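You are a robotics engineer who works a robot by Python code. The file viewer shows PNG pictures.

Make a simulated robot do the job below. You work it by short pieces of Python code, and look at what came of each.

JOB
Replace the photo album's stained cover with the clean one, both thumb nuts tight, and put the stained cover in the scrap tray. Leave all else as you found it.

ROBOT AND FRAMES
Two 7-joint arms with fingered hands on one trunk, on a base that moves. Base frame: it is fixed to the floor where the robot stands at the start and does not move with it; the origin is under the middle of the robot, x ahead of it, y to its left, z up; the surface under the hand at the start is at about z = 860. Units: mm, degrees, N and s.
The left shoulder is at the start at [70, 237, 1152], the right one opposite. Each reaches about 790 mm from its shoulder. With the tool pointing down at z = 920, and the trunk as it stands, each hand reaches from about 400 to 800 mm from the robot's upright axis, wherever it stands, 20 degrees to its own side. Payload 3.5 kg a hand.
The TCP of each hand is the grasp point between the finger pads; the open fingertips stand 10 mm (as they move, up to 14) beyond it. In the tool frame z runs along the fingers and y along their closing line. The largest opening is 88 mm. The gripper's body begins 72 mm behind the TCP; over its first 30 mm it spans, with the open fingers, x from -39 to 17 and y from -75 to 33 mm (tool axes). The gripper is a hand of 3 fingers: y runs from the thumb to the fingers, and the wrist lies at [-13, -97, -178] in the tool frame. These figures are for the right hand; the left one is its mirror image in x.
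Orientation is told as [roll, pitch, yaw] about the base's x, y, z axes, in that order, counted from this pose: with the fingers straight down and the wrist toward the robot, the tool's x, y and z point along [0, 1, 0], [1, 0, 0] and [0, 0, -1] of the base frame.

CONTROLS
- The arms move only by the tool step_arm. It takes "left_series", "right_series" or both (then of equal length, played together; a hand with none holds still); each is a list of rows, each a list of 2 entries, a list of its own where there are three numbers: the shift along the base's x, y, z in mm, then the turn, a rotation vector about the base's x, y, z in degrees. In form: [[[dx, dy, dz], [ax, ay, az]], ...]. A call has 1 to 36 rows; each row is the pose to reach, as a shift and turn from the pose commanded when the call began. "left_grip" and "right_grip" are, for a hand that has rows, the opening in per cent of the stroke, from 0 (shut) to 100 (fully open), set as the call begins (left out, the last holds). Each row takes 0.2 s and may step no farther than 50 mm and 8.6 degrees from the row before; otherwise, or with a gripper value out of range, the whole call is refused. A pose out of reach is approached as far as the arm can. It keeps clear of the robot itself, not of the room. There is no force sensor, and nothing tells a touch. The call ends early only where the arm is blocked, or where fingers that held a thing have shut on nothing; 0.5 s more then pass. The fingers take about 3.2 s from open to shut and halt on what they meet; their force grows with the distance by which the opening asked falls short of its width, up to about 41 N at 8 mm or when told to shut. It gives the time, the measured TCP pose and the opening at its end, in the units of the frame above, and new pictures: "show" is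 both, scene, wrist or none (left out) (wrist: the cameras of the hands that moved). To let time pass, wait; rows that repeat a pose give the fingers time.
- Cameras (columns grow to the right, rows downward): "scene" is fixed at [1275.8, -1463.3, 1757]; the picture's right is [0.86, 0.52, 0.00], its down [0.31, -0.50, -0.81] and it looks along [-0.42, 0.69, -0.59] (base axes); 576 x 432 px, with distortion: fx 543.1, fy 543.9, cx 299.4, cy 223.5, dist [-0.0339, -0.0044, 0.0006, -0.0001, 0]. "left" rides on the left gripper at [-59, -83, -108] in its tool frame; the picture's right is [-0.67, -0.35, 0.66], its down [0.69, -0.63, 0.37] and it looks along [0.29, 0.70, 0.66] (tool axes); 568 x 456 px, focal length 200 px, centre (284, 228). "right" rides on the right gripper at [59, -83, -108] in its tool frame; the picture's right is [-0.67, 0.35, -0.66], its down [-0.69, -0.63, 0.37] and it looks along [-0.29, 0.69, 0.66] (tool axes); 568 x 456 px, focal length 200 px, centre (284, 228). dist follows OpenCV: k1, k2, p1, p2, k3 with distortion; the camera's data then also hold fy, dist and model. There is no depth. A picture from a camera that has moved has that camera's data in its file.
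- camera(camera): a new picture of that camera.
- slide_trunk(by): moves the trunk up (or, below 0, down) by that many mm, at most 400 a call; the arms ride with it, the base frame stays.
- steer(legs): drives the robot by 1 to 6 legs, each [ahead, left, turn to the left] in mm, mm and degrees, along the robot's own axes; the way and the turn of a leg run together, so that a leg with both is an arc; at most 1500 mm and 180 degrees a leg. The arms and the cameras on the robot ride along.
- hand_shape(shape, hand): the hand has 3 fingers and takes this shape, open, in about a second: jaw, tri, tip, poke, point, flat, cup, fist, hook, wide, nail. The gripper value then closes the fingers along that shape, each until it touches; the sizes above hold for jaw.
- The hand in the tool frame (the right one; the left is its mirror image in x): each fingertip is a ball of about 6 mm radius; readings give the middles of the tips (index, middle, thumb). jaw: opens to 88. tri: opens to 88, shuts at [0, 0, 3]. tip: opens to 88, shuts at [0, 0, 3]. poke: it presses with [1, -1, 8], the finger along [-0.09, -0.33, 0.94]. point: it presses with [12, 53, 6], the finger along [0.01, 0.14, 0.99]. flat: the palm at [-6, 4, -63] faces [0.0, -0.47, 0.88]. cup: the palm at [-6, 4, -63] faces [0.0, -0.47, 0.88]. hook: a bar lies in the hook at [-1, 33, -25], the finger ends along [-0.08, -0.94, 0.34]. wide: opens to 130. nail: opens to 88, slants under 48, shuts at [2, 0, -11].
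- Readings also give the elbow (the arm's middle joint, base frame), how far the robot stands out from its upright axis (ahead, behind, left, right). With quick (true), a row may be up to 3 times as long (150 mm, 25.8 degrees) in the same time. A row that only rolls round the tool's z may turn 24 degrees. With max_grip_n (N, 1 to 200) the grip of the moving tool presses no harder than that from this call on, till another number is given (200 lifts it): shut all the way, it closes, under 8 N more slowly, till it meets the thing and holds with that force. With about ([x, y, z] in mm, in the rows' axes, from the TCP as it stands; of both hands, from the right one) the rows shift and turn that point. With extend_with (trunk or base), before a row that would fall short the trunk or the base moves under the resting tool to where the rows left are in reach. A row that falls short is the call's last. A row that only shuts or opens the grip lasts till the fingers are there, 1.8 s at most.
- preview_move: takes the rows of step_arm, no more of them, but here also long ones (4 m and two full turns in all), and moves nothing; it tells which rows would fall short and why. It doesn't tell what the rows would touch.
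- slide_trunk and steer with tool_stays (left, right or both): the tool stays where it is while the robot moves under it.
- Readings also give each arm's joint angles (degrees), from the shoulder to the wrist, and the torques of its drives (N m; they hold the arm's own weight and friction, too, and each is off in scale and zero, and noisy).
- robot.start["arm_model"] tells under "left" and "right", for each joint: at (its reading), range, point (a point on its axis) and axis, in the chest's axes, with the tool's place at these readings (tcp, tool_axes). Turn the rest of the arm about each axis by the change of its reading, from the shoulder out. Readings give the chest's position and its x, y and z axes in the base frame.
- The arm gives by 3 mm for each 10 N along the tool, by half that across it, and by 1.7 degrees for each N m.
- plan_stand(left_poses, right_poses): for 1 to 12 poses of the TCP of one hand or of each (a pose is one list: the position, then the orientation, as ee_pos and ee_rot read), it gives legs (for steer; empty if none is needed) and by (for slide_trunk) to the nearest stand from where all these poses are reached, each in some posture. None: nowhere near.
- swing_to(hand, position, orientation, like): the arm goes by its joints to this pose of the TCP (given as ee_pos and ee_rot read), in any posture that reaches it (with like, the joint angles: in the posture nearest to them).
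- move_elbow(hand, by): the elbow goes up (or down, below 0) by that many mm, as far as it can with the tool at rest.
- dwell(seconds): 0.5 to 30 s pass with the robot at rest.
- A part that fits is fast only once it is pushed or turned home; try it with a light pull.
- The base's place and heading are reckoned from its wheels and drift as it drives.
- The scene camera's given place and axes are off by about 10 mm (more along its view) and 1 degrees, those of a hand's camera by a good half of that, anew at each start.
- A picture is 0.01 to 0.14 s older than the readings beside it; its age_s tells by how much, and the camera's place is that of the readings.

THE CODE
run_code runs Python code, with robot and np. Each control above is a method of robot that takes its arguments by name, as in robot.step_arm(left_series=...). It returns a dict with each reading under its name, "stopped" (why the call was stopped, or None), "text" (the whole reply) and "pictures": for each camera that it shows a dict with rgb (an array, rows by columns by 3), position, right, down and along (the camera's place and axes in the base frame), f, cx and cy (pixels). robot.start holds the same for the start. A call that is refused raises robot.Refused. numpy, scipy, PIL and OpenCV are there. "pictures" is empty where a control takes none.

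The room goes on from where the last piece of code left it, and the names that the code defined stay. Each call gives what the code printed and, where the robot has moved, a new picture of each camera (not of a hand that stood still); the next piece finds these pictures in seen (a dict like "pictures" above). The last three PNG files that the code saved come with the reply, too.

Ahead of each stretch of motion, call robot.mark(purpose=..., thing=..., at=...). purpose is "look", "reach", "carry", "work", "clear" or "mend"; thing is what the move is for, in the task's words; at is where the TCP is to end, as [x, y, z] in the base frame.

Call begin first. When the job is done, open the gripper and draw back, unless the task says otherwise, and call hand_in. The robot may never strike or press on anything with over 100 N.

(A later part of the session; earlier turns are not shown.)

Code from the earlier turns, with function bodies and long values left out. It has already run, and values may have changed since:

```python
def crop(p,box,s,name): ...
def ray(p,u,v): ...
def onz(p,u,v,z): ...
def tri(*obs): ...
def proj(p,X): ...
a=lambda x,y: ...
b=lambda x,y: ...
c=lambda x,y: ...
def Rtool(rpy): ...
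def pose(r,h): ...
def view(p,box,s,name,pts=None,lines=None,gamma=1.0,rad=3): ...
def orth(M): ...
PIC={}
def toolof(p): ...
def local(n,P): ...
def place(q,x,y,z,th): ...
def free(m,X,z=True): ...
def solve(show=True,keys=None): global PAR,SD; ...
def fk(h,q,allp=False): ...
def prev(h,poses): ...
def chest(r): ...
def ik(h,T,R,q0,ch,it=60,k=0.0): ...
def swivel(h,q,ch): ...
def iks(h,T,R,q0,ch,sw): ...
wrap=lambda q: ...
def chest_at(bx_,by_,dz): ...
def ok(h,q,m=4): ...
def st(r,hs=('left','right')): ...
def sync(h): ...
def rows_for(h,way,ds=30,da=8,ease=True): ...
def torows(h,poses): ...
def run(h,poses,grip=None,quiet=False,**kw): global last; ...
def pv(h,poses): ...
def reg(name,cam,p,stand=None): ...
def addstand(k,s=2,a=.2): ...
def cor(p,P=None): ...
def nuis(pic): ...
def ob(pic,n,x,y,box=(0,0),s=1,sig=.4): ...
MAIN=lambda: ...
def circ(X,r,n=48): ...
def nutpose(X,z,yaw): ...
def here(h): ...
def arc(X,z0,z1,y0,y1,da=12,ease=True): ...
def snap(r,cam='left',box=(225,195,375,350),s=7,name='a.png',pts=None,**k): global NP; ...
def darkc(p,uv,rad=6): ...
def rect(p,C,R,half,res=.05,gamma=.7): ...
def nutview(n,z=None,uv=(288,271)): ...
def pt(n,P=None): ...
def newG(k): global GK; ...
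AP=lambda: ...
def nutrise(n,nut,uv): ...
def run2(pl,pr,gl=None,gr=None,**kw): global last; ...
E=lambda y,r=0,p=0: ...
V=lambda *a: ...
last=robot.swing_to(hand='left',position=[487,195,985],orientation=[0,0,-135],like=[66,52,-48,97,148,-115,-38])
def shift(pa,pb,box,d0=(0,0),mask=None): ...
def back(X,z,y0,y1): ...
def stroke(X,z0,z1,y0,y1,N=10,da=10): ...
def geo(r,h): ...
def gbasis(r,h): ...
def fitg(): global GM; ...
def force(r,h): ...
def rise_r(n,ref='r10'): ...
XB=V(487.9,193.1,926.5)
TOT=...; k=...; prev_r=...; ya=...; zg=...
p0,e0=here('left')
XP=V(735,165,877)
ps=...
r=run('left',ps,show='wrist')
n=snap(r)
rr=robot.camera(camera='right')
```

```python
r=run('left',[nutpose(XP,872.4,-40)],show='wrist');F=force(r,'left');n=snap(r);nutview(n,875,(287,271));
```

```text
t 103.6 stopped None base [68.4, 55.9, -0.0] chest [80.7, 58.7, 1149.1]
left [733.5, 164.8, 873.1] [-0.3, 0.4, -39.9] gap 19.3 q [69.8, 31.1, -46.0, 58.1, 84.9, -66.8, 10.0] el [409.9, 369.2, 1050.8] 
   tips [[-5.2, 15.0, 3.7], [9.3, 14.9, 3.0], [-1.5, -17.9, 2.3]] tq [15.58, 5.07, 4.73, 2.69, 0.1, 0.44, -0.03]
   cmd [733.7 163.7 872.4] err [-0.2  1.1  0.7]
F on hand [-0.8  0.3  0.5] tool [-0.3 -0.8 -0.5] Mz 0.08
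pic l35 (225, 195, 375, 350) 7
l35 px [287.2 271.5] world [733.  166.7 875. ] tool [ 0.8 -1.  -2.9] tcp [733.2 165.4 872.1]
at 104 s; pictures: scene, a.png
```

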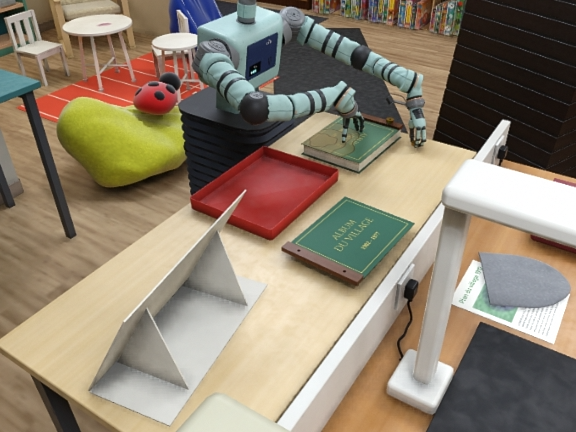

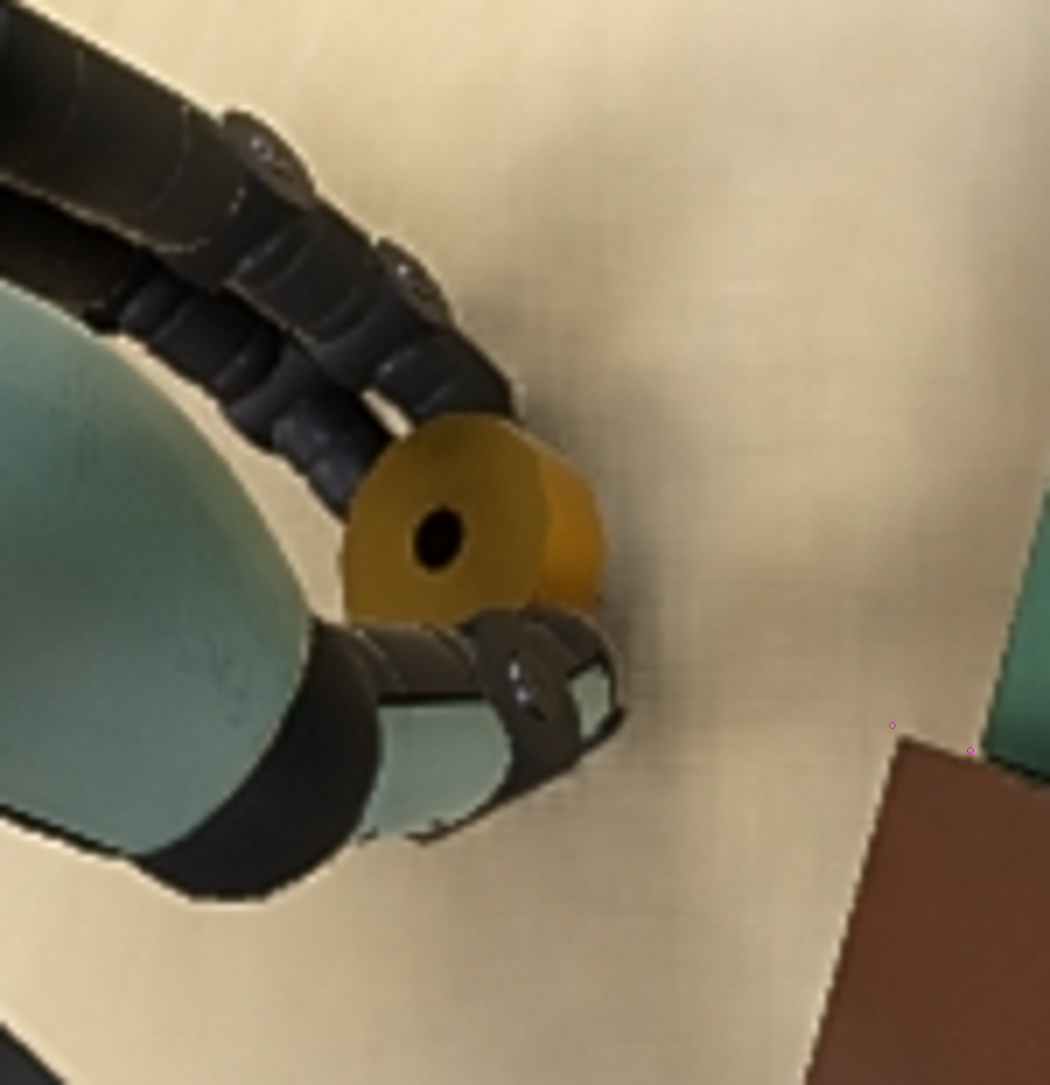

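```python
r=run('left',[nutpose(XP,870.7,-40)],show='wrist');F=force(r,'left');n=snap(r);nutview(n,874,(287,271));
```

```text
t 104.1 stopped None base [68.4, 55.9, -0.0] chest [80.5, 58.9, 1149.1]
left [733.6, 165.2, 872.5] [-0.3, 0.4, -39.8] gap 18.8 q [69.8, 31.0, -46.0, 57.9, 84.8, -66.6, 9.8] el [405.4, 369.0, 1052.0] 
   tips [[-4.8, 14.4, 2.9], [9.3, 14.4, 3.0], [1.5, -18.0, 1.7]] tq [14.66, 4.02, 4.13, 1.67, 0.06, 0.16, -0.06]
   cmd [733.7 163.7 870.7] err [-0.1  1.5  1.8]
F on hand [-0.8  0.2  3.1] tool [-0.3 -0.8 -3.1] Mz 0.09
pic l36 (225, 195, 375, 350) 7
l36 px [286.4 272.3] world [733.7 166.3 874. ] tool [ 2.3 -0.3 -1.8] tcp [732.4 164.3 872.2]
at 104 s; pictures: scene, a.png
```

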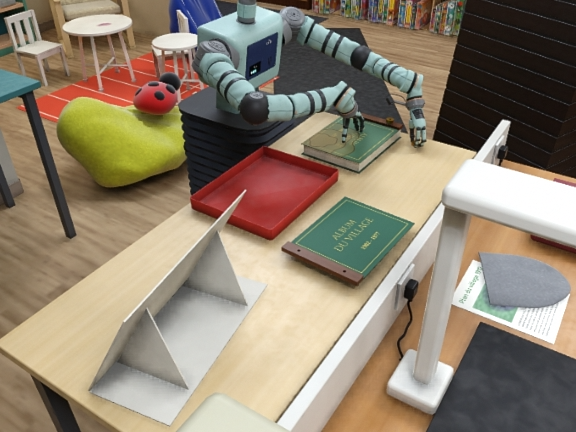

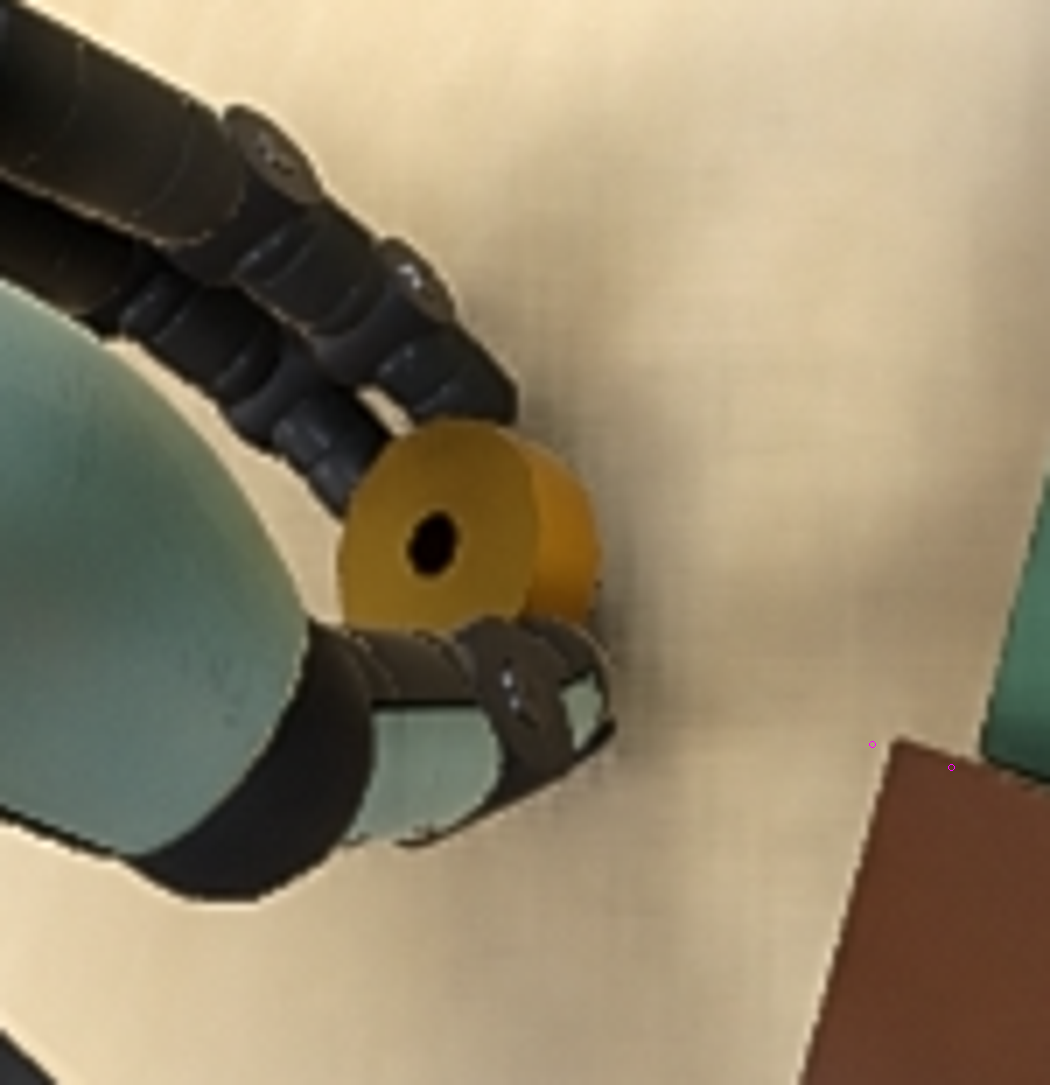

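```python
XT=pt('G1.nutT'); ch=chest(last); print(swivel('left',last['left_joint angles'],ch))
q=last['left_joint angles']
for y in(-40,-90,-120,-130,-140,-90,-40,0,20,30,40,50):
    q,e,el=iks('left',XT,Rtool([0,0,y]),q,ch,-10); print('   ',y,q.round(0),el.round(0),ok('left',q))
robot.mark(purpose='clear',thing='near thumb nut',at=[734,164,890])
p0,e0=here('left')
r=run('left',[(p0+V(0,0,.8),e0)],grip=46,quiet=True,show='wrist');n=snap(r,name='c.png');nutview(n,875,(287,271));
robot.mark(purpose='reach',thing='far thumb nut',at=[624,187,924])
ps=[(p0+V(0,0,12),e0),(p0+V(0,0,34),E(-44)),(V(729,165,932),E(-52)),(V(716,168,951),E(-60)),(V(700,171,961),E(-68)),(V(683,175,965),E(-76)),(V(667,178,965),E(-84)),(V(653,181,963),E(-92)),(V(641,183,960),E(-100)),(V(632,185,956),E(-108)),(V(626,187,951),E(-116)),nutpose(XT,946,-123),nutpose(XT,943,-127)]
print(pv('left',ps))
r=run('left',ps,show='wrist');force(r,'left');n=snap(r);nutview(n,926.3,(303,278));
```

```text
(np.float64(-26.652066793340953), array([ 411.2,  369.1, 1050.9]))
    -40 [ 68.  55. -56.  99.  87. -68.  36.] [ 371.  477. 1093.] True
    -90 [ 74.  48. -58.  75. 132. -82. -33.] [ 396.  442. 1102.] True
    -120 [  81.   38.  -61.   55.  150. -109.  -55.] [ 423.  386. 1111.] True
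    -130 [  83.   34.  -62.   47.  155. -119.  -60.] [ 430.  362. 1115.] True
    -140 [  85.   30.  -63.   39.  160. -130.  -65.] [ 436.  335. 1119.] True
    -90 [ 74.  48. -58.  75. 132. -82. -33.] [ 396.  442. 1102.] True
    -40 [ 68.  55. -56.  99.  87. -68.  36.] [ 371.  477. 1093.] True
    0 [ 71.  50. -60. 105.  73. -95.  98.] [ 388.  451. 1091.] True
    20 [  74.   45.  -62.  102.   78. -113.  125.] [ 403.  424. 1093.] True
    30 [  76.   42.  -63.   99.   84. -123.  139.] [ 411.  409. 1094.] True
    40 [  77.   39.  -64.   96.   91. -132.  152.] [ 417.  393. 1095.] True
    50 [  79.   36.  -65.   91.   99. -140.  167.] [ 423.  377. 1097.] True
pic l37 (225, 195, 375, 350) 7
l37 px [285.9 272.1] world [734.4 166.  875. ] tool [ 1.6 -1.1 -3.6] tcp [734.2 164.  871.4]
every row is in reach
t 108.4 stopped None base [68.4, 55.9, -0.0] chest [80.8, 58.7, 1149.1]
left [622.5, 188.8, 943.8] [0.1, 0.3, -127.2] gap 38.5 q [76.3, 32.1, -40.3, 52.8, 145.9, -131.1, -44.1] el [421.7, 365.1, 1086.0] 
   tips [[-4.9, 26.8, 4.0], [9.3, 27.7, 4.4], [-0.1, -26.9, 2.3]] tq [15.31, 5.18, 3.79, 2.3, 0.34, 0.23, 0.0]
   cmd [622.3 188.1 943. ] err [0.2 0.7 0.8]
F on hand [0.3 0.4 1.3] tool [-0.  -0.5 -1.3] Mz 0.04
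pic l38 (225, 195, 375, 350) 7
l38 px [303.4 276.8] world [624.8 186.8 926.3] tool [ 1.  -0.4 16.9] tcp [623.7 187.  943.2]
at 108 s; pictures: scene, left, c.png, a.png
```

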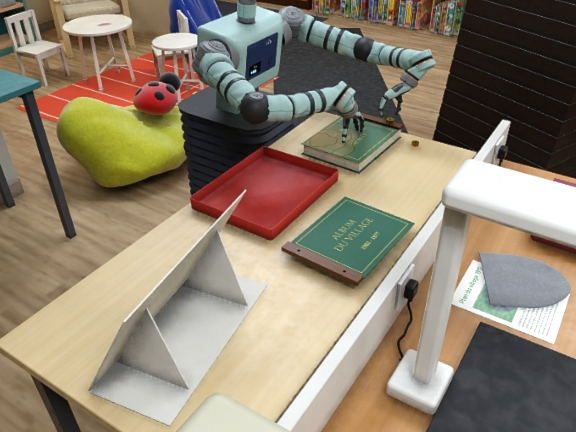

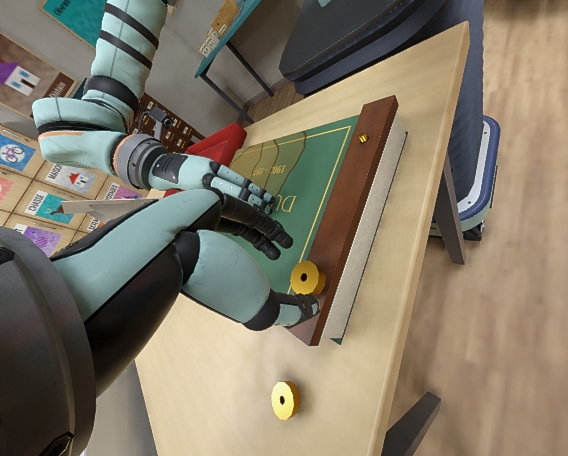

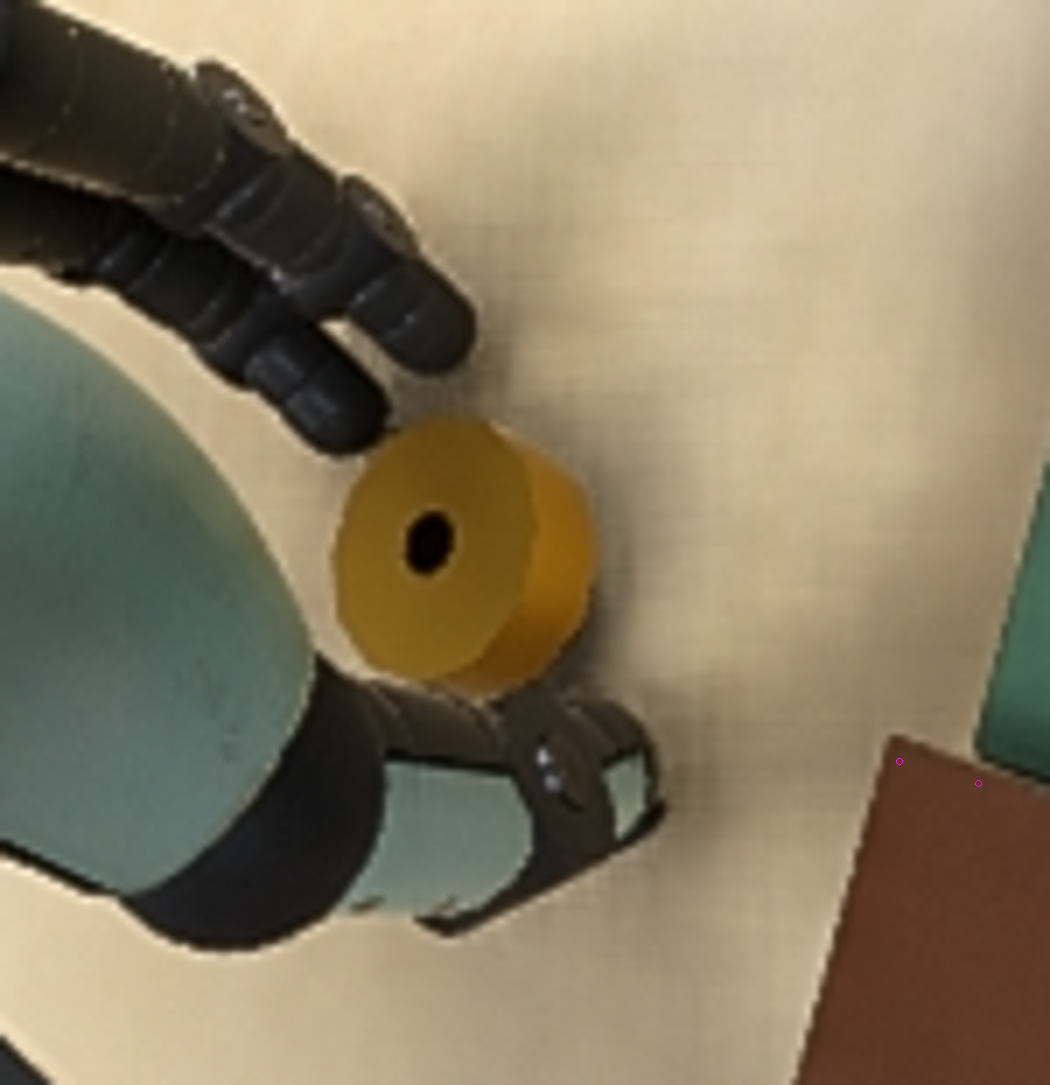

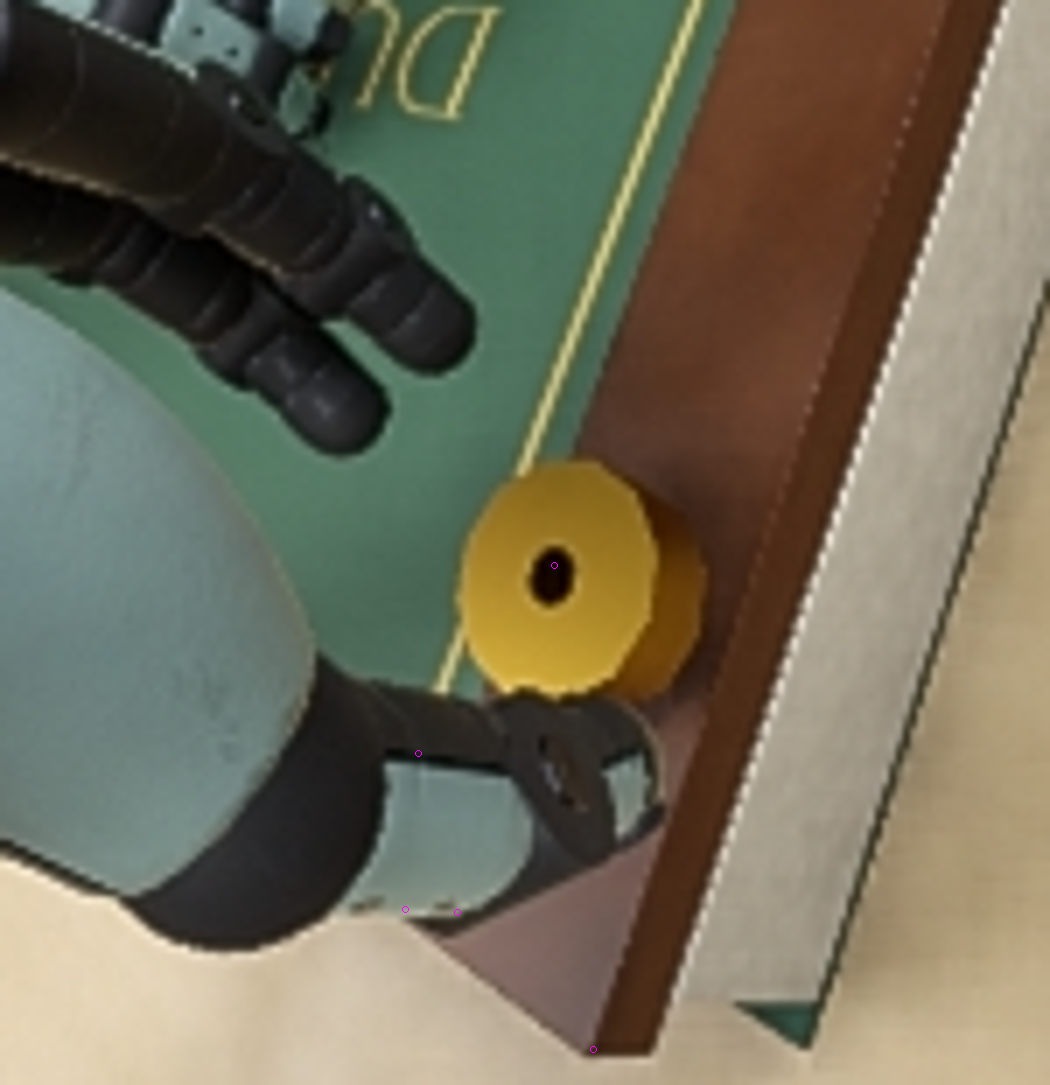

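```python
view(cor(PIC['l38']),(335,85,415,165),12,'c.png',AP(),gamma=.7)
XT=pt('G1.nutT')+V(.1,.2,0); zg=923.4
r=run('left',[nutpose(XT,z,-127) for z in(935,927,zg)],grip=40,quiet=True,show='wrist');n=snap(r,name='b.png');nutview(n,926.3,(287,271))
robot.mark(purpose='work',thing='far thumb nut',at=[624,187,924])
r=stroke(XT,zg,zg+.1,-127,-92,N=20,da=7);force(r,'left');n=snap(r);nutview(n,926.4,(287,271));
```

```text
pic l39 (225, 195, 375, 350) 7
l39 px [286.3 269.6] world [623.4 187.9 926.3] tool [ 0.3 -0.  -3.8] tcp [623.2 188.1 922.5]
t 111.8 stopped None base [68.4, 55.9, -0.0] chest [78.9, 58.7, 1149.2]
left [621.6, 187.0, 923.2] [-0.2, 0.4, -91.9] gap 18.6 q [64.1, 39.5, -35.6, 74.4, 122.5, -100.8, -24.2] el [388.5, 423.1, 1045.8] 
   tips [[-5.1, 16.8, 3.0], [9.2, 16.0, 2.7], [0.0, -16.0, 1.8]] tq [15.82, 5.86, 6.1, 1.65, 0.12, 0.35, -0.09]
   cmd [621.9 187.3 923.5] err [-0.3 -0.3 -0.3]
F on hand [-2.3 -1.  -1.6] tool [-2.3  1.1  1.6] Mz 0.08
pic l40 (225, 195, 375, 350) 7
l40 px [286.3 270.6] world [622.7 188.2 926.4] tool [ 0.6 -0.8 -4. ] tcp [622.  187.5 922.4]
at 112 s; pictures: scene, left, c.png, b.png, a.png
```

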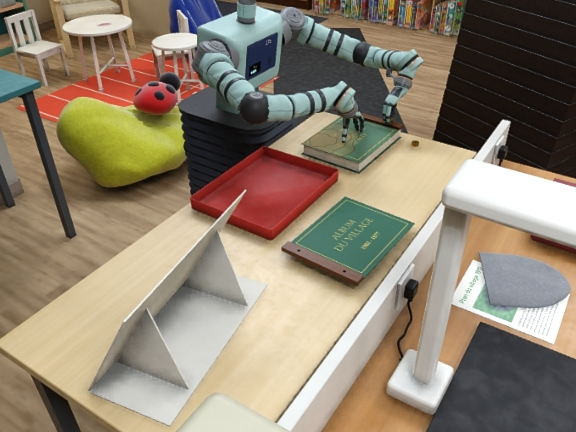

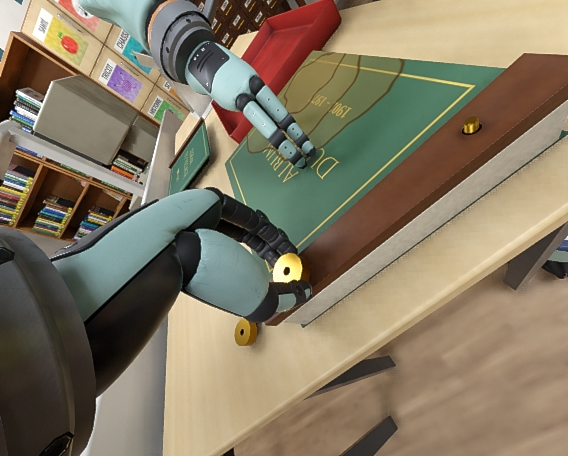

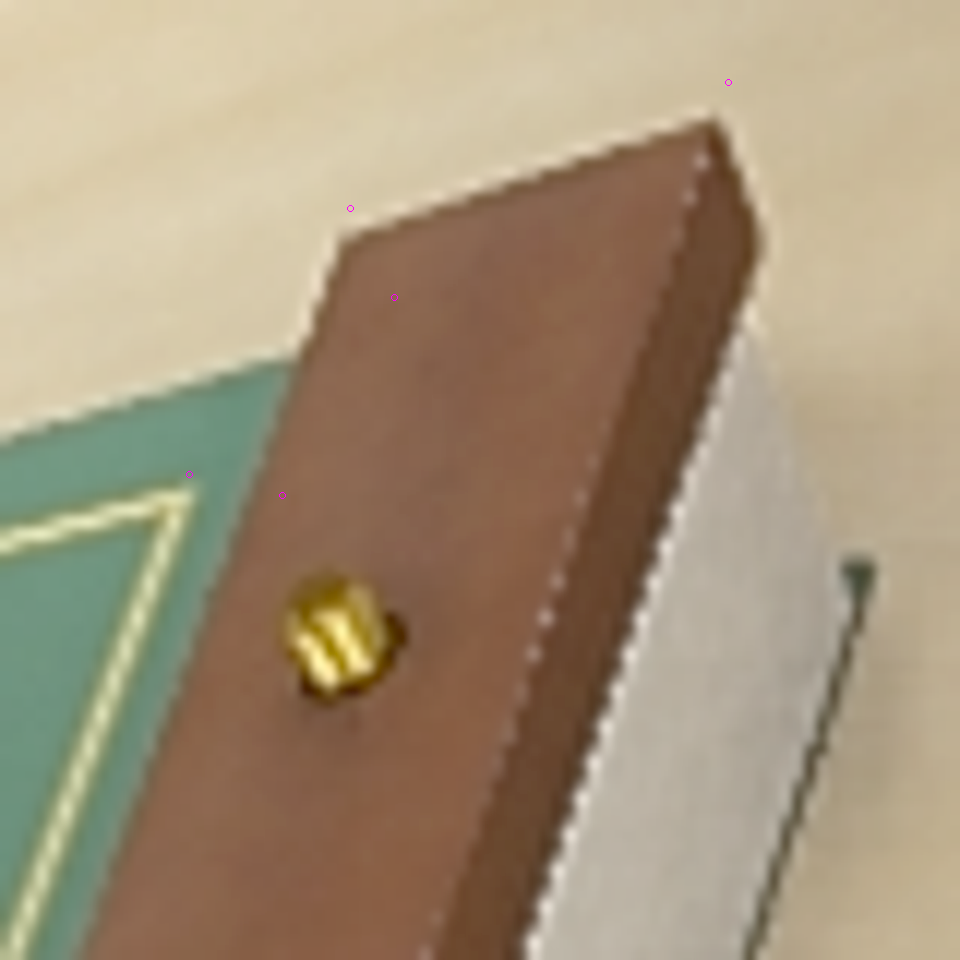

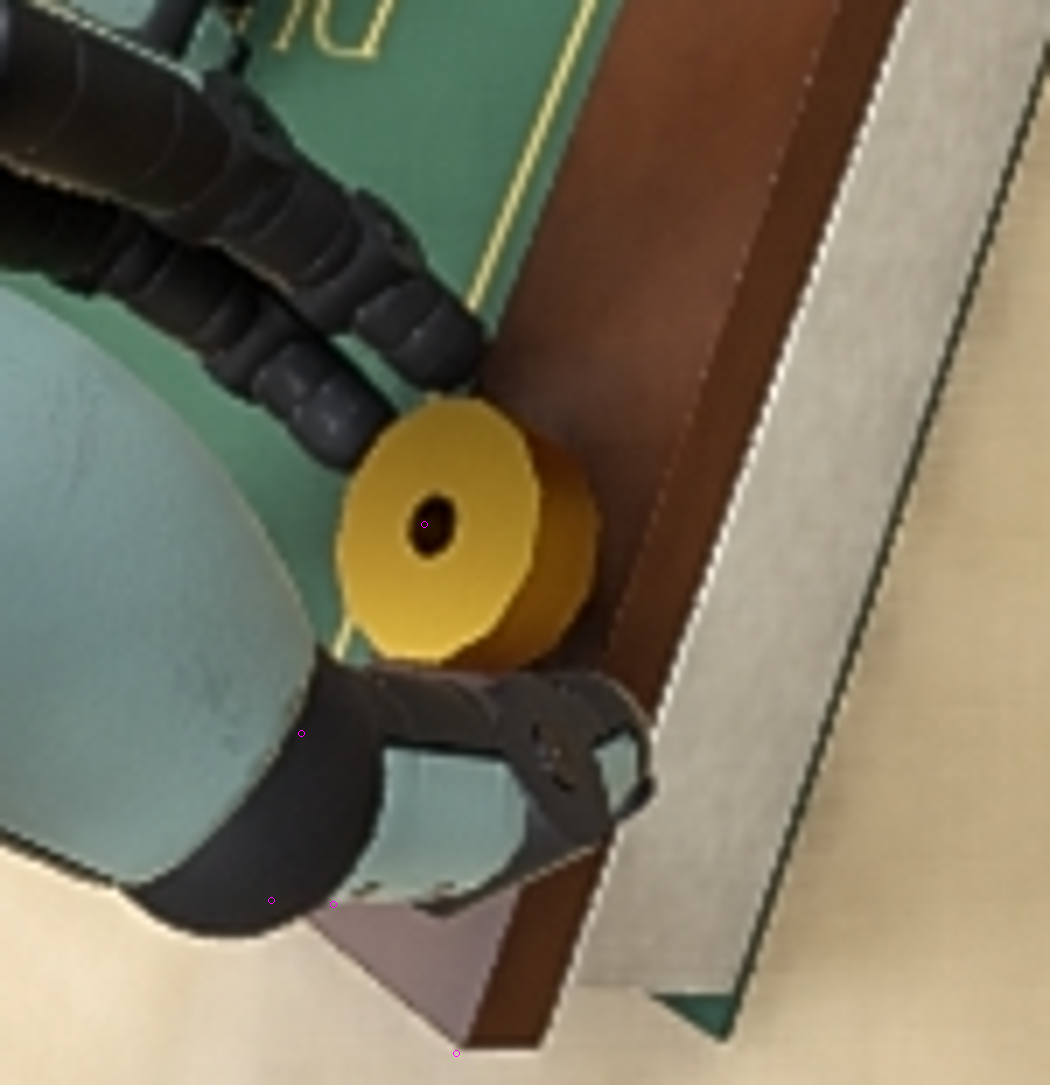

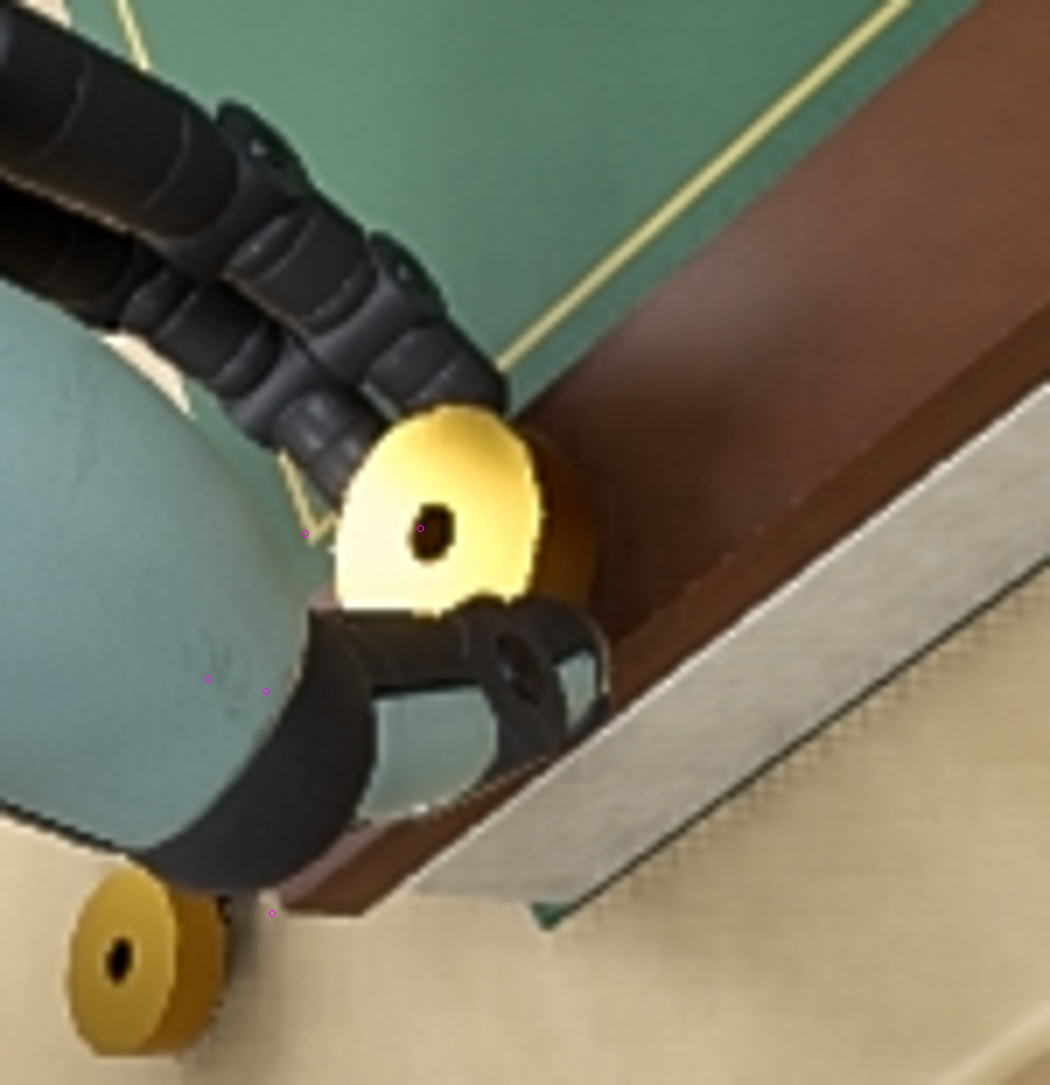

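```python
r=run('left',arc(XT,zg+.1,zg+.6,-92,38,da=11),max_grip_n=10,show='wrist');force(r,'left');n=snap(r);nutview(n,926.8,(287,271))
TOT=165
for k in range(3):
    zg+=.46
    r=back(XT,zg,38,-127); print(r['left_joint angles']);n=snap(r,name='b.png');nutview(n,zg+2.9,(286,270))
    if r['left_joint angles'][5]>-60 or r['stopped']: break
    r=stroke(XT,zg,zg+.7,-127,38,da=11.5);TOT+=165;F=force(r,'left');n=snap(r);nutview(n,zg+3.4,(286,270))
    if r['stopped'] or np.linalg.norm(F)>7 or r['left_elbow'][2]>1200: break
print(k,zg,TOT)
```

```text
t 114.8 stopped None base [68.4, 56.0, -0.0] chest [80.3, 57.4, 1148.8]
left [625.0, 186.3, 924.8] [-0.3, 0.4, 37.8] gap 20.1 q [69.3, 35.2, -52.4, 96.8, 86.5, -139.7, 149.0] el [406.3, 388.4, 1050.5] 
   tips [[-5.3, 15.2, 2.0], [10.8, 16.3, 3.0], [-0.1, -18.1, 3.0]] tq [14.07, 3.49, 5.35, 1.34, -0.29, -0.5, -0.04]
   cmd [624.6 185.5 924. ] err [0.4 0.8 0.8]
F on hand [ 1.6 -1.7 -0.7] tool [-2.3  0.2  0.7] Mz 0.02
pic l41 (225, 195, 375, 350) 7
l41 px [287.3 270.5] world [623.9 186.1 926.8] tool [ 0.3 -0.6 -3.1] tcp [624.6 186.2 923.7]
[75.6, 31.8, -42.6, 51.4, 144.2, -127.8, -47.9]
pic l42 (225, 195, 375, 350) 7
l42 px [286.7 269.8] world [623.3 188.1 926.8] tool [ 0.8  0.4 -2.7] tcp [622.9 188.9 924. ]
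t 123.0 stopped None base [68.4, 55.9, -0.0] chest [80.2, 58.8, 1148.8]
left [624.1, 187.1, 924.6] [-0.4, 0.2, 37.9] gap 20.6 q [71.2, 36.5, -55.3, 96.9, 87.4, -137.4, 149.5] el [407.7, 392.2, 1063.3] 
   tips [[-5.3, 14.8, 2.8], [8.7, 14.7, 3.5], [-1.2, -16.8, 1.5]] tq [14.27, 3.5, 5.91, 1.82, -0.24, -0.23, -0.05]
   cmd [624.6 185.5 924.6] err [-0.5  1.6  0. ]
F on hand [ 1.7 -0.2 -1.3] tool [-1.2  1.3  1.3] Mz 0.07
pic l43 (225, 195, 375, 350) 7
l43 px [287.4 270.1] world [624.3 187.5 927.3] tool [ 0.5  0.  -2.5] tcp [624.6 187.  924.8]
[75.9, 32.0, -43.6, 51.2, 144.8, -126.9, -48.8]
pic l44 (225, 195, 375, 350) 7
l44 px [286.9 270.6] world [623.5 189.  927.2] tool [ 0.5 -0.7 -3.4] tcp [622.6 188.8 923.8]
t 131.3 stopped None base [68.3, 55.9, -0.0] chest [80.5, 57.8, 1149.6]
left [624.1, 188.2, 924.9] [-0.1, 0.3, 37.8] gap 20.2 q [73.0, 37.7, -57.9, 96.9, 88.1, -135.0, 149.5] el [408.5, 394.0, 1071.7] 
   tips [[-5.8, 14.3, 3.2], [8.9, 15.8, 2.6], [0.2, -17.2, 1.6]] tq [14.59, 3.62, 5.94, 1.11, -0.35, -0.42, -0.02]
   cmd [624.6 185.5 925. ] err [-0.5  2.7 -0.1]
F on hand [ 1.1 -0.9 -1.3] tool [-1.4  0.3  1.3] Mz 0.03
pic l45 (225, 195, 375, 350) 7
l45 px [288.6 270.5] world [623.9 184.6 927.7] tool [-0.6 -1.4 -3.1] tcp [624.6 185.9 924.6]
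[76.3, 32.7, -45.0, 51.7, 145.3, -125.8, -49.2]
pic l46 (225, 195, 375, 350) 7
l46 px [287.4 270.4] world [623.8 189.  927.7] tool [ 0.3 -0.5 -2.9] tcp [623.2 188.8 924.7]
t 139.5 stopped None base [68.4, 56.0, -0.0] chest [80.3, 57.9, 1149.6]
left [624.4, 186.0, 925.2] [-0.4, 0.4, 38.2] gap 19.8 q [74.8, 38.7, -60.3, 96.9, 88.7, -132.8, 149.9] el [414.7, 397.6, 1080.2] 
   tips [[-6.5, 16.3, 3.7], [8.4, 15.7, 3.5], [1.0, -18.4, 1.5]] tq [13.82, 3.54, 5.37, 0.81, -0.11, -0.25, -0.02]
   cmd [624.6 185.5 925.5] err [-0.2  0.5 -0.3]
F on hand [ 1.2 -0.7  0.7] tool [-1.3  0.5 -0.7] Mz 0.02
pic l47 (225, 195, 375, 350) 7
l47 px [287.8 270.4] world [623.9 186.2 928.2] tool [ 0.4 -0.3 -2.3] tcp [624.3 186.  925.9]
2 924.7800000000001 660
at 139 s; pictures: scene, left, b.png, a.png
```

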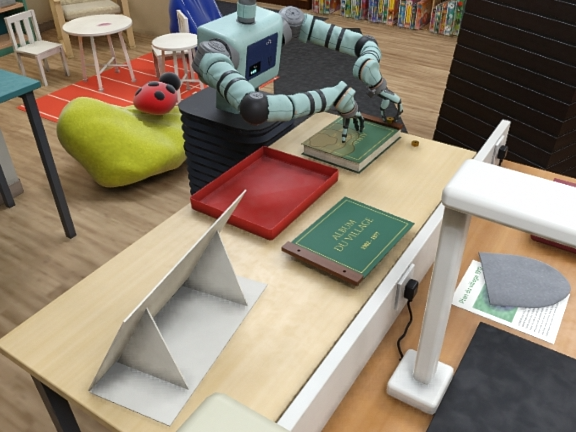

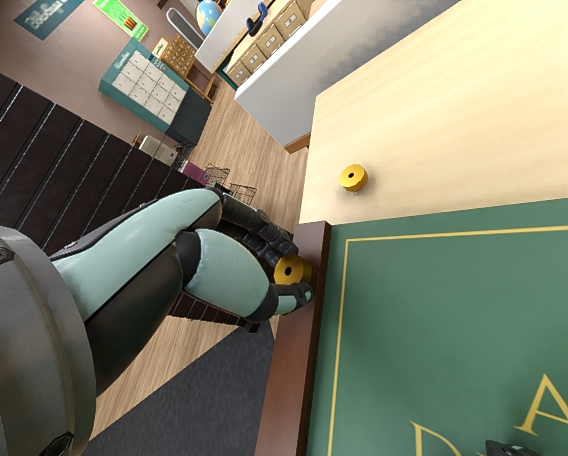

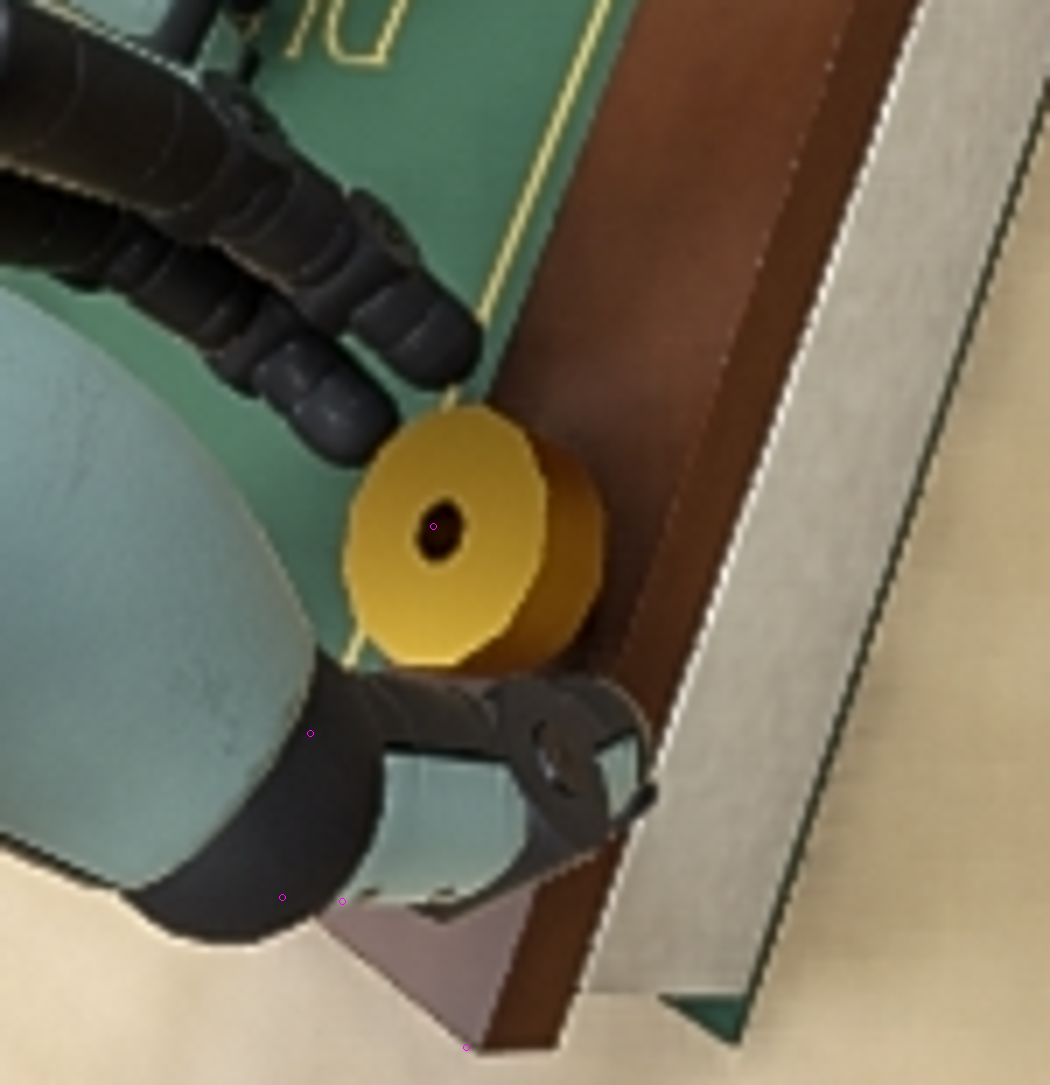

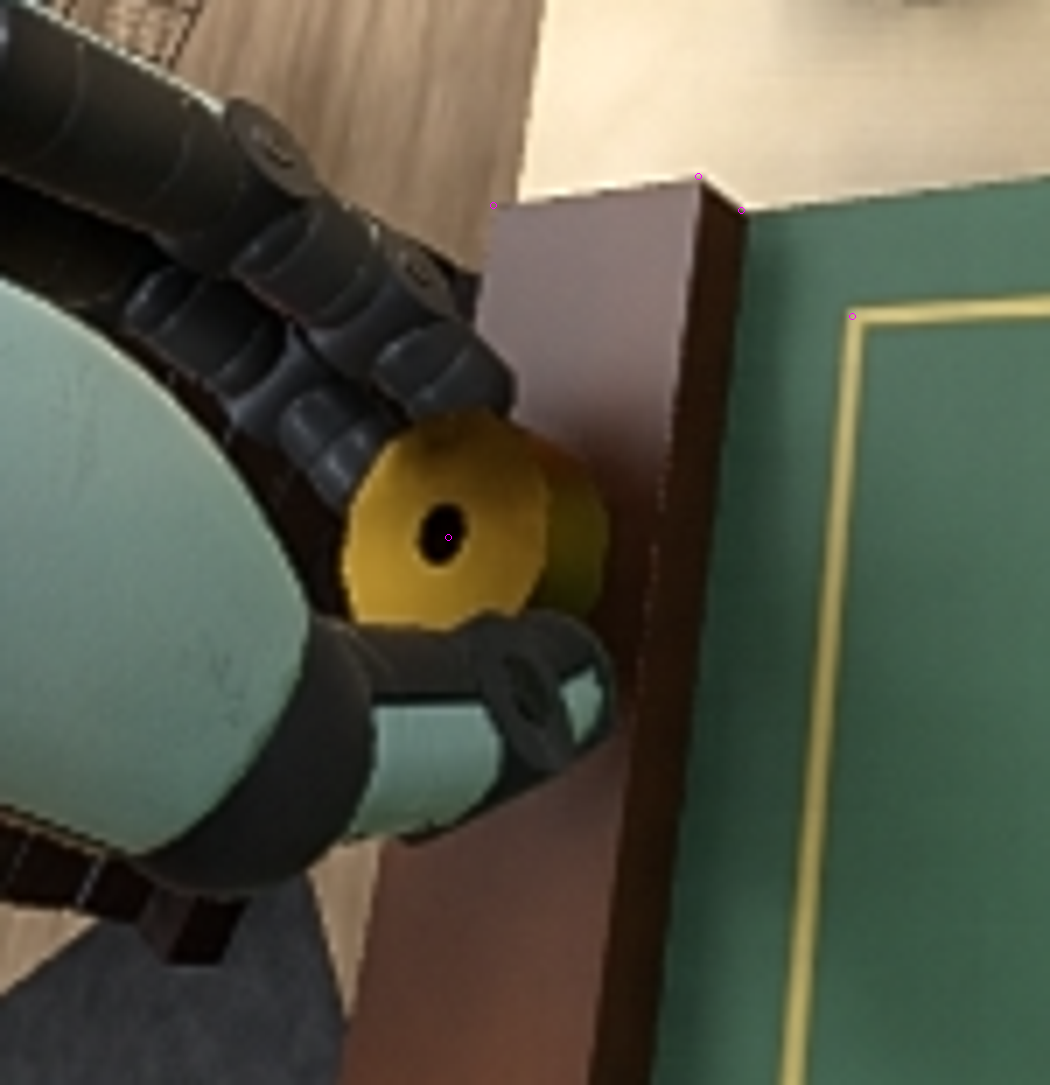

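```python
def rise_l(n,ref='l41'):
    d0=shift(PIC[ref],PIC[n],(316,218,356,250)); c0=darkc(PIC[ref],(287,270));c1=darkc(PIC[n],c0)
    p=cor(PIC[ref]);J=(proj(p,XT+[0,0,1])-proj(p,XT))[0];d=c1-c0-d0
    print(n,'album px',d0.round(2).tolist(),'rise',round(d@J/(J@J),2),'side',round((d[0]*J[1]-d[1]*J[0])/(J@J),2)); return d@J/(J@J)
for n in('l43','l45','l47'): prev_r=rise_l(n)
for k in range(5):
    zg+=.46
    r=back(XT,zg,38,-127); print(r['left_joint angles'])
    if r['left_joint angles'][5]>-60 or r['stopped']: break
    r=stroke(XT,zg,zg+2.1,-127,38,da=11.5);TOT+=165;F=force(r,'left');n=snap(r);nutview(n,zg+3.4,(286,270));ri=rise_l(n)
    if r['stopped'] or np.linalg.norm(F)>8 or r['left_elbow'][2]>1200 or F[2]>-1.5 or ri-prev_r>(2 if k==0 else 1.2): break
    prev_r=ri
print(k,zg,TOT)
```

```text
l43 album px [0.47, -0.13] rise 0.44 side -0.08
l45 album px [1.84, 0.01] rise 0.46 side 0.21
l47 album px [1.45, 0.64] rise 1.11 side -0.39
[76.7, 33.1, -46.3, 51.7, 146.2, -125.1, -49.9]
t 147.6 stopped None base [68.4, 56.0, -0.0] chest [81.6, 57.5, 1147.1]
left [625.2, 186.5, 927.2] [-0.1, 0.4, 37.9] gap 19.1 q [76.9, 39.7, -62.7, 96.9, 90.1, -131.1, 150.2] el [417.9, 397.6, 1093.5] 
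   tips [[-5.7, 14.7, 2.9], [9.3, 16.4, 3.6], [0.1, -18.0, 2.2]] tq [15.62, 4.3, 6.85, 0.62, -0.7, -0.68, -0.06]
   cmd [624.6 185.5 927.3] err [ 0.6  1.  -0.1]
F on hand [ 0.7 -1.7 -3.6] tool [-1.7 -0.5  3.6] Mz 0.1
pic l48 (225, 195, 375, 350) 7
l48 px [289.1 271.2] world [623.9 185.3 928.6] tool [ 0.  -1.  -1.7] tcp [624.7 185.9 926.9]
l48 album px [2.59, 1.38] rise 1.04 side -0.41
[77.5, 33.5, -47.9, 51.6, 147.2, -124.3, -50.8]
t 155.8 stopped None base [68.4, 56.0, -0.0] chest [79.5, 58.0, 1149.3]
left [625.0, 185.4, 927.0] [-0.4, 0.4, 37.9] gap 19.8 q [77.8, 40.3, -64.4, 97.1, 89.7, -129.0, 149.9] el [418.1, 401.1, 1102.9] 
   tips [[-5.3, 15.7, 3.6], [10.3, 15.4, 3.3], [1.3, -17.0, 2.1]] tq [15.02, 4.76, 6.53, 0.09, -0.76, -0.76, 0.03]
   cmd [624.6 185.5 927.8] err [ 0.4 -0.1 -0.8]
F on hand [-0.6 -2.2 -2.1] tool [-1.4 -1.8  2.1] Mz 0.01
pic l49 (225, 195, 375, 350) 7
l49 px [288.3 270.4] world [623.9 184.3 929.1] tool [-0.5 -1.3 -3.3] tcp [624.6 185.4 925.8]
l49 album px [2.08, 1.42] rise 1.53 side -1.1
[77.7, 33.9, -49.1, 51.9, 147.3, -122.9, -51.1]
t 164.3 stopped None base [68.4, 55.9, -0.0] chest [79.7, 57.9, 1149.1]
left [624.9, 185.6, 927.8] [-0.3, 0.2, 37.9] gap 22.5 q [79.4, 41.0, -66.4, 97.3, 90.2, -127.4, 150.1] el [417.1, 396.8, 1109.6] 
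   tips [[-5.9, 15.1, 2.9], [10.5, 15.5, 2.9], [0.1, -18.3, 2.2]] tq [14.52, 4.48, 6.22, 0.54, -0.68, -0.73, 0.03]
   cmd [624.6 185.5 928.3] err [ 0.3  0.1 -0.5]
F on hand [ 0.1 -2.1 -2. ] tool [-1.7 -1.2  2. ] Mz -0.01
pic l50 (225, 195, 375, 350) 7
l50 px [289.1 271.1] world [623.5 185.2 929.6] tool [ 0.4 -0.5 -1. ] tcp [624.1 185.2 928.5]
l50 album px [3.14, 2.01] rise 1.75 side -0.88
[78.1, 34.2, -50.2, 51.9, 147.8, -122.4, -51.7]
t 172.8 stopped None base [68.4, 56.0, -0.0] chest [79.8, 57.7, 1149.1]
left [624.4, 187.0, 929.2] [-0.4, 0.3, 37.9] gap 19.5 q [81.3, 41.8, -69.0, 97.3, 90.7, -124.9, 150.0] el [417.8, 398.4, 1119.0] 
   tips [[-4.6, 14.6, 3.2], [9.0, 15.6, 3.0], [-0.4, -17.2, 3.0]] tq [14.71, 4.02, 6.0, 0.43, -0.22, -0.62, -0.04]
   cmd [624.6 185.5 928.7] err [-0.2  1.5  0.5]
F on hand [ 2.5 -2.  -2.2] tool [-3.1  0.8  2.2] Mz -0.0
pic l51 (225, 195, 375, 350) 7
l51 px [289.  270.7] world [624.9 186.3 930. ] tool [ 0.5 -0.  -0.8] tcp [625.2 185.9 929.2]
l51 album px [3.02, 2.24] rise 2.03 side -1.5
[78.3, 34.3, -50.7, 51.6, 148.3, -122.0, -52.1]
t 181.1 stopped None base [68.4, 56.0, -0.0] chest [79.3, 57.9, 1149.2]
left [624.1, 186.6, 928.8] [-0.4, 0.6, 38.1] gap 19.5 q [82.0, 42.1, -69.8, 97.2, 91.2, -124.1, 150.0] el [417.3, 400.3, 1121.1] 
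   tips [[-6.2, 16.0, 2.6], [10.0, 15.2, 2.6], [-0.4, -17.0, 2.7]] tq [14.0, 4.02, 5.68, 0.25, -0.36, -0.44, -0.11]
   cmd [624.6 185.5 929.2] err [-0.5  1.1 -0.4]
F on hand [ 0.9 -1.6 -0.3] tool [-1.8 -0.3  0.3] Mz 0.13
pic l52 (225, 195, 375, 350) 7
l52 px [288.5 271.1] world [623.5 187.7 930.5] tool [ 1.   0.1 -0.7] tcp [624.  186.8 929.8]
l52 album px [4.15, 2.08] rise 3.41 side -0.44
4 927.0800000000003 1485
at 181 s; pictures: scene, left, a.png
```

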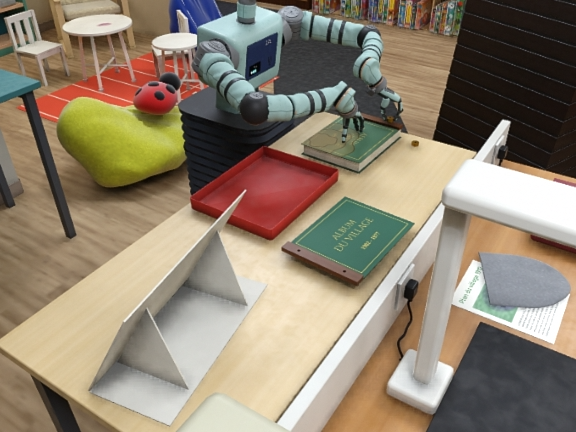

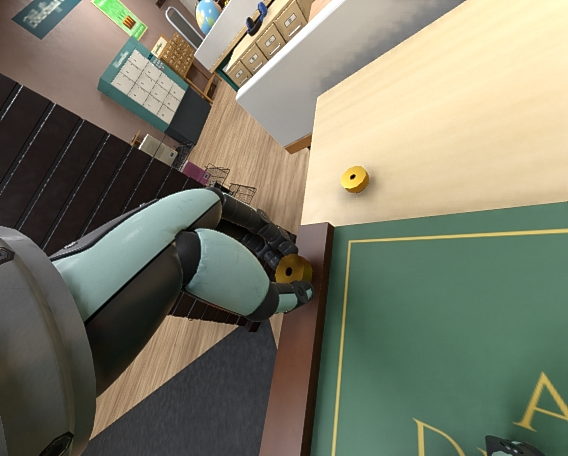

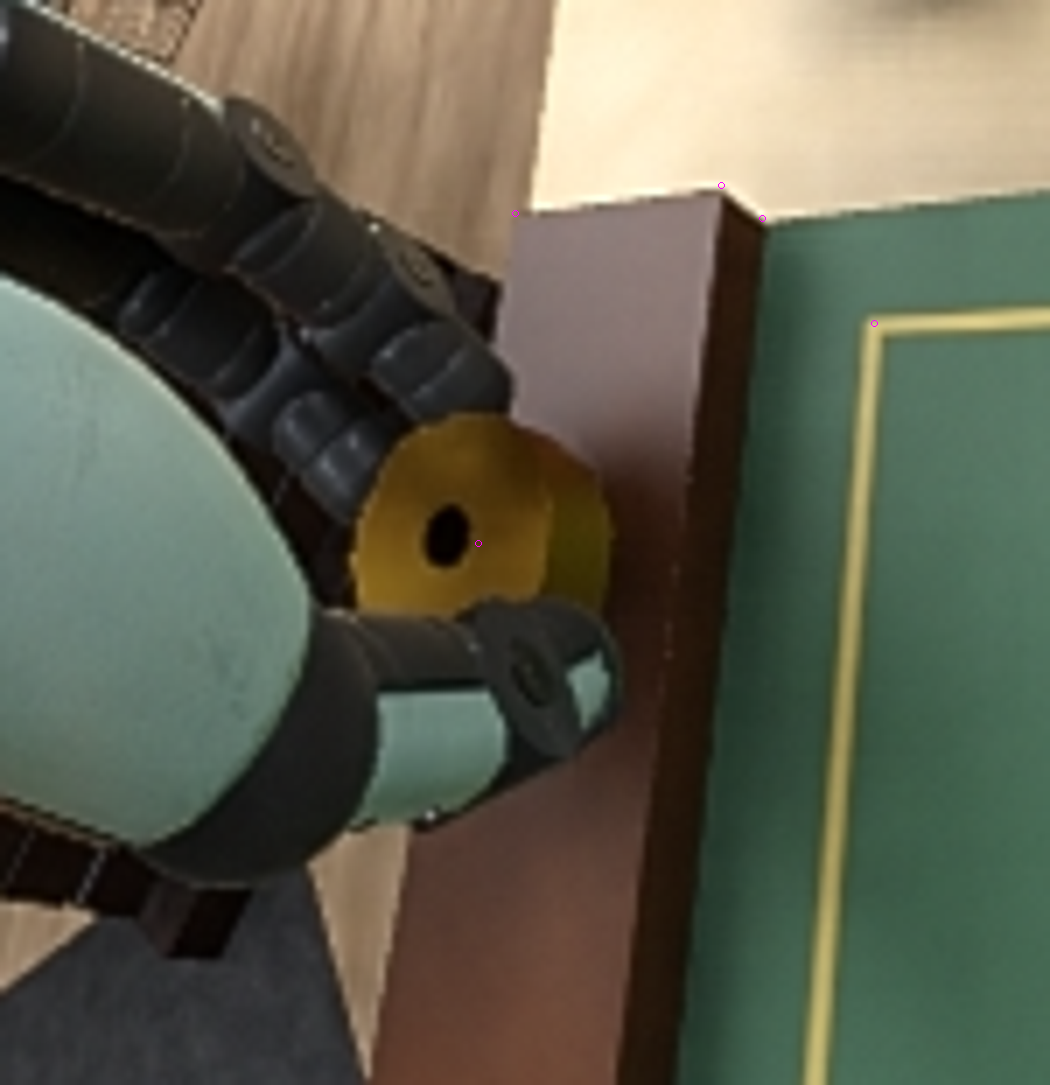

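```python
robot.mark(purpose='carry',thing='far thumb nut',at=[625,186,945])
p0,e0=here('left')
r=run('left',[(p0+V(0,0,4),e0),(p0+V(0,0,12),e0)],show='wrist');force(r,'left');n=snap(r,box=(255,235,335,315),s=13)
```

```text
t 181.9 stopped None base [68.4, 56.0, -0.0] chest [79.3, 58.4, 1149.2]
left [623.8, 187.4, 942.2] [-0.4, 0.6, 37.9] gap 19.1 q [83.3, 42.7, -69.5, 97.7, 93.2, -125.1, 150.2] el [420.9, 402.2, 1126.8] 
   tips [[-5.7, 15.6, 4.4], [7.8, 16.3, 4.4], [0.1, -17.9, 2.8]] tq [14.53, 3.59, 5.87, 0.0, -0.3, -0.29, 0.04]
   cmd [624.6 185.5 941.2] err [-0.8  1.9  1. ]
F on hand [ 0.2 -0.3 -0.1] tool [-0.4 -0.1  0.1] Mz -0.01
pic l53 (255, 235, 335, 315) 13
at 182 s; pictures: scene, left, a.png
```

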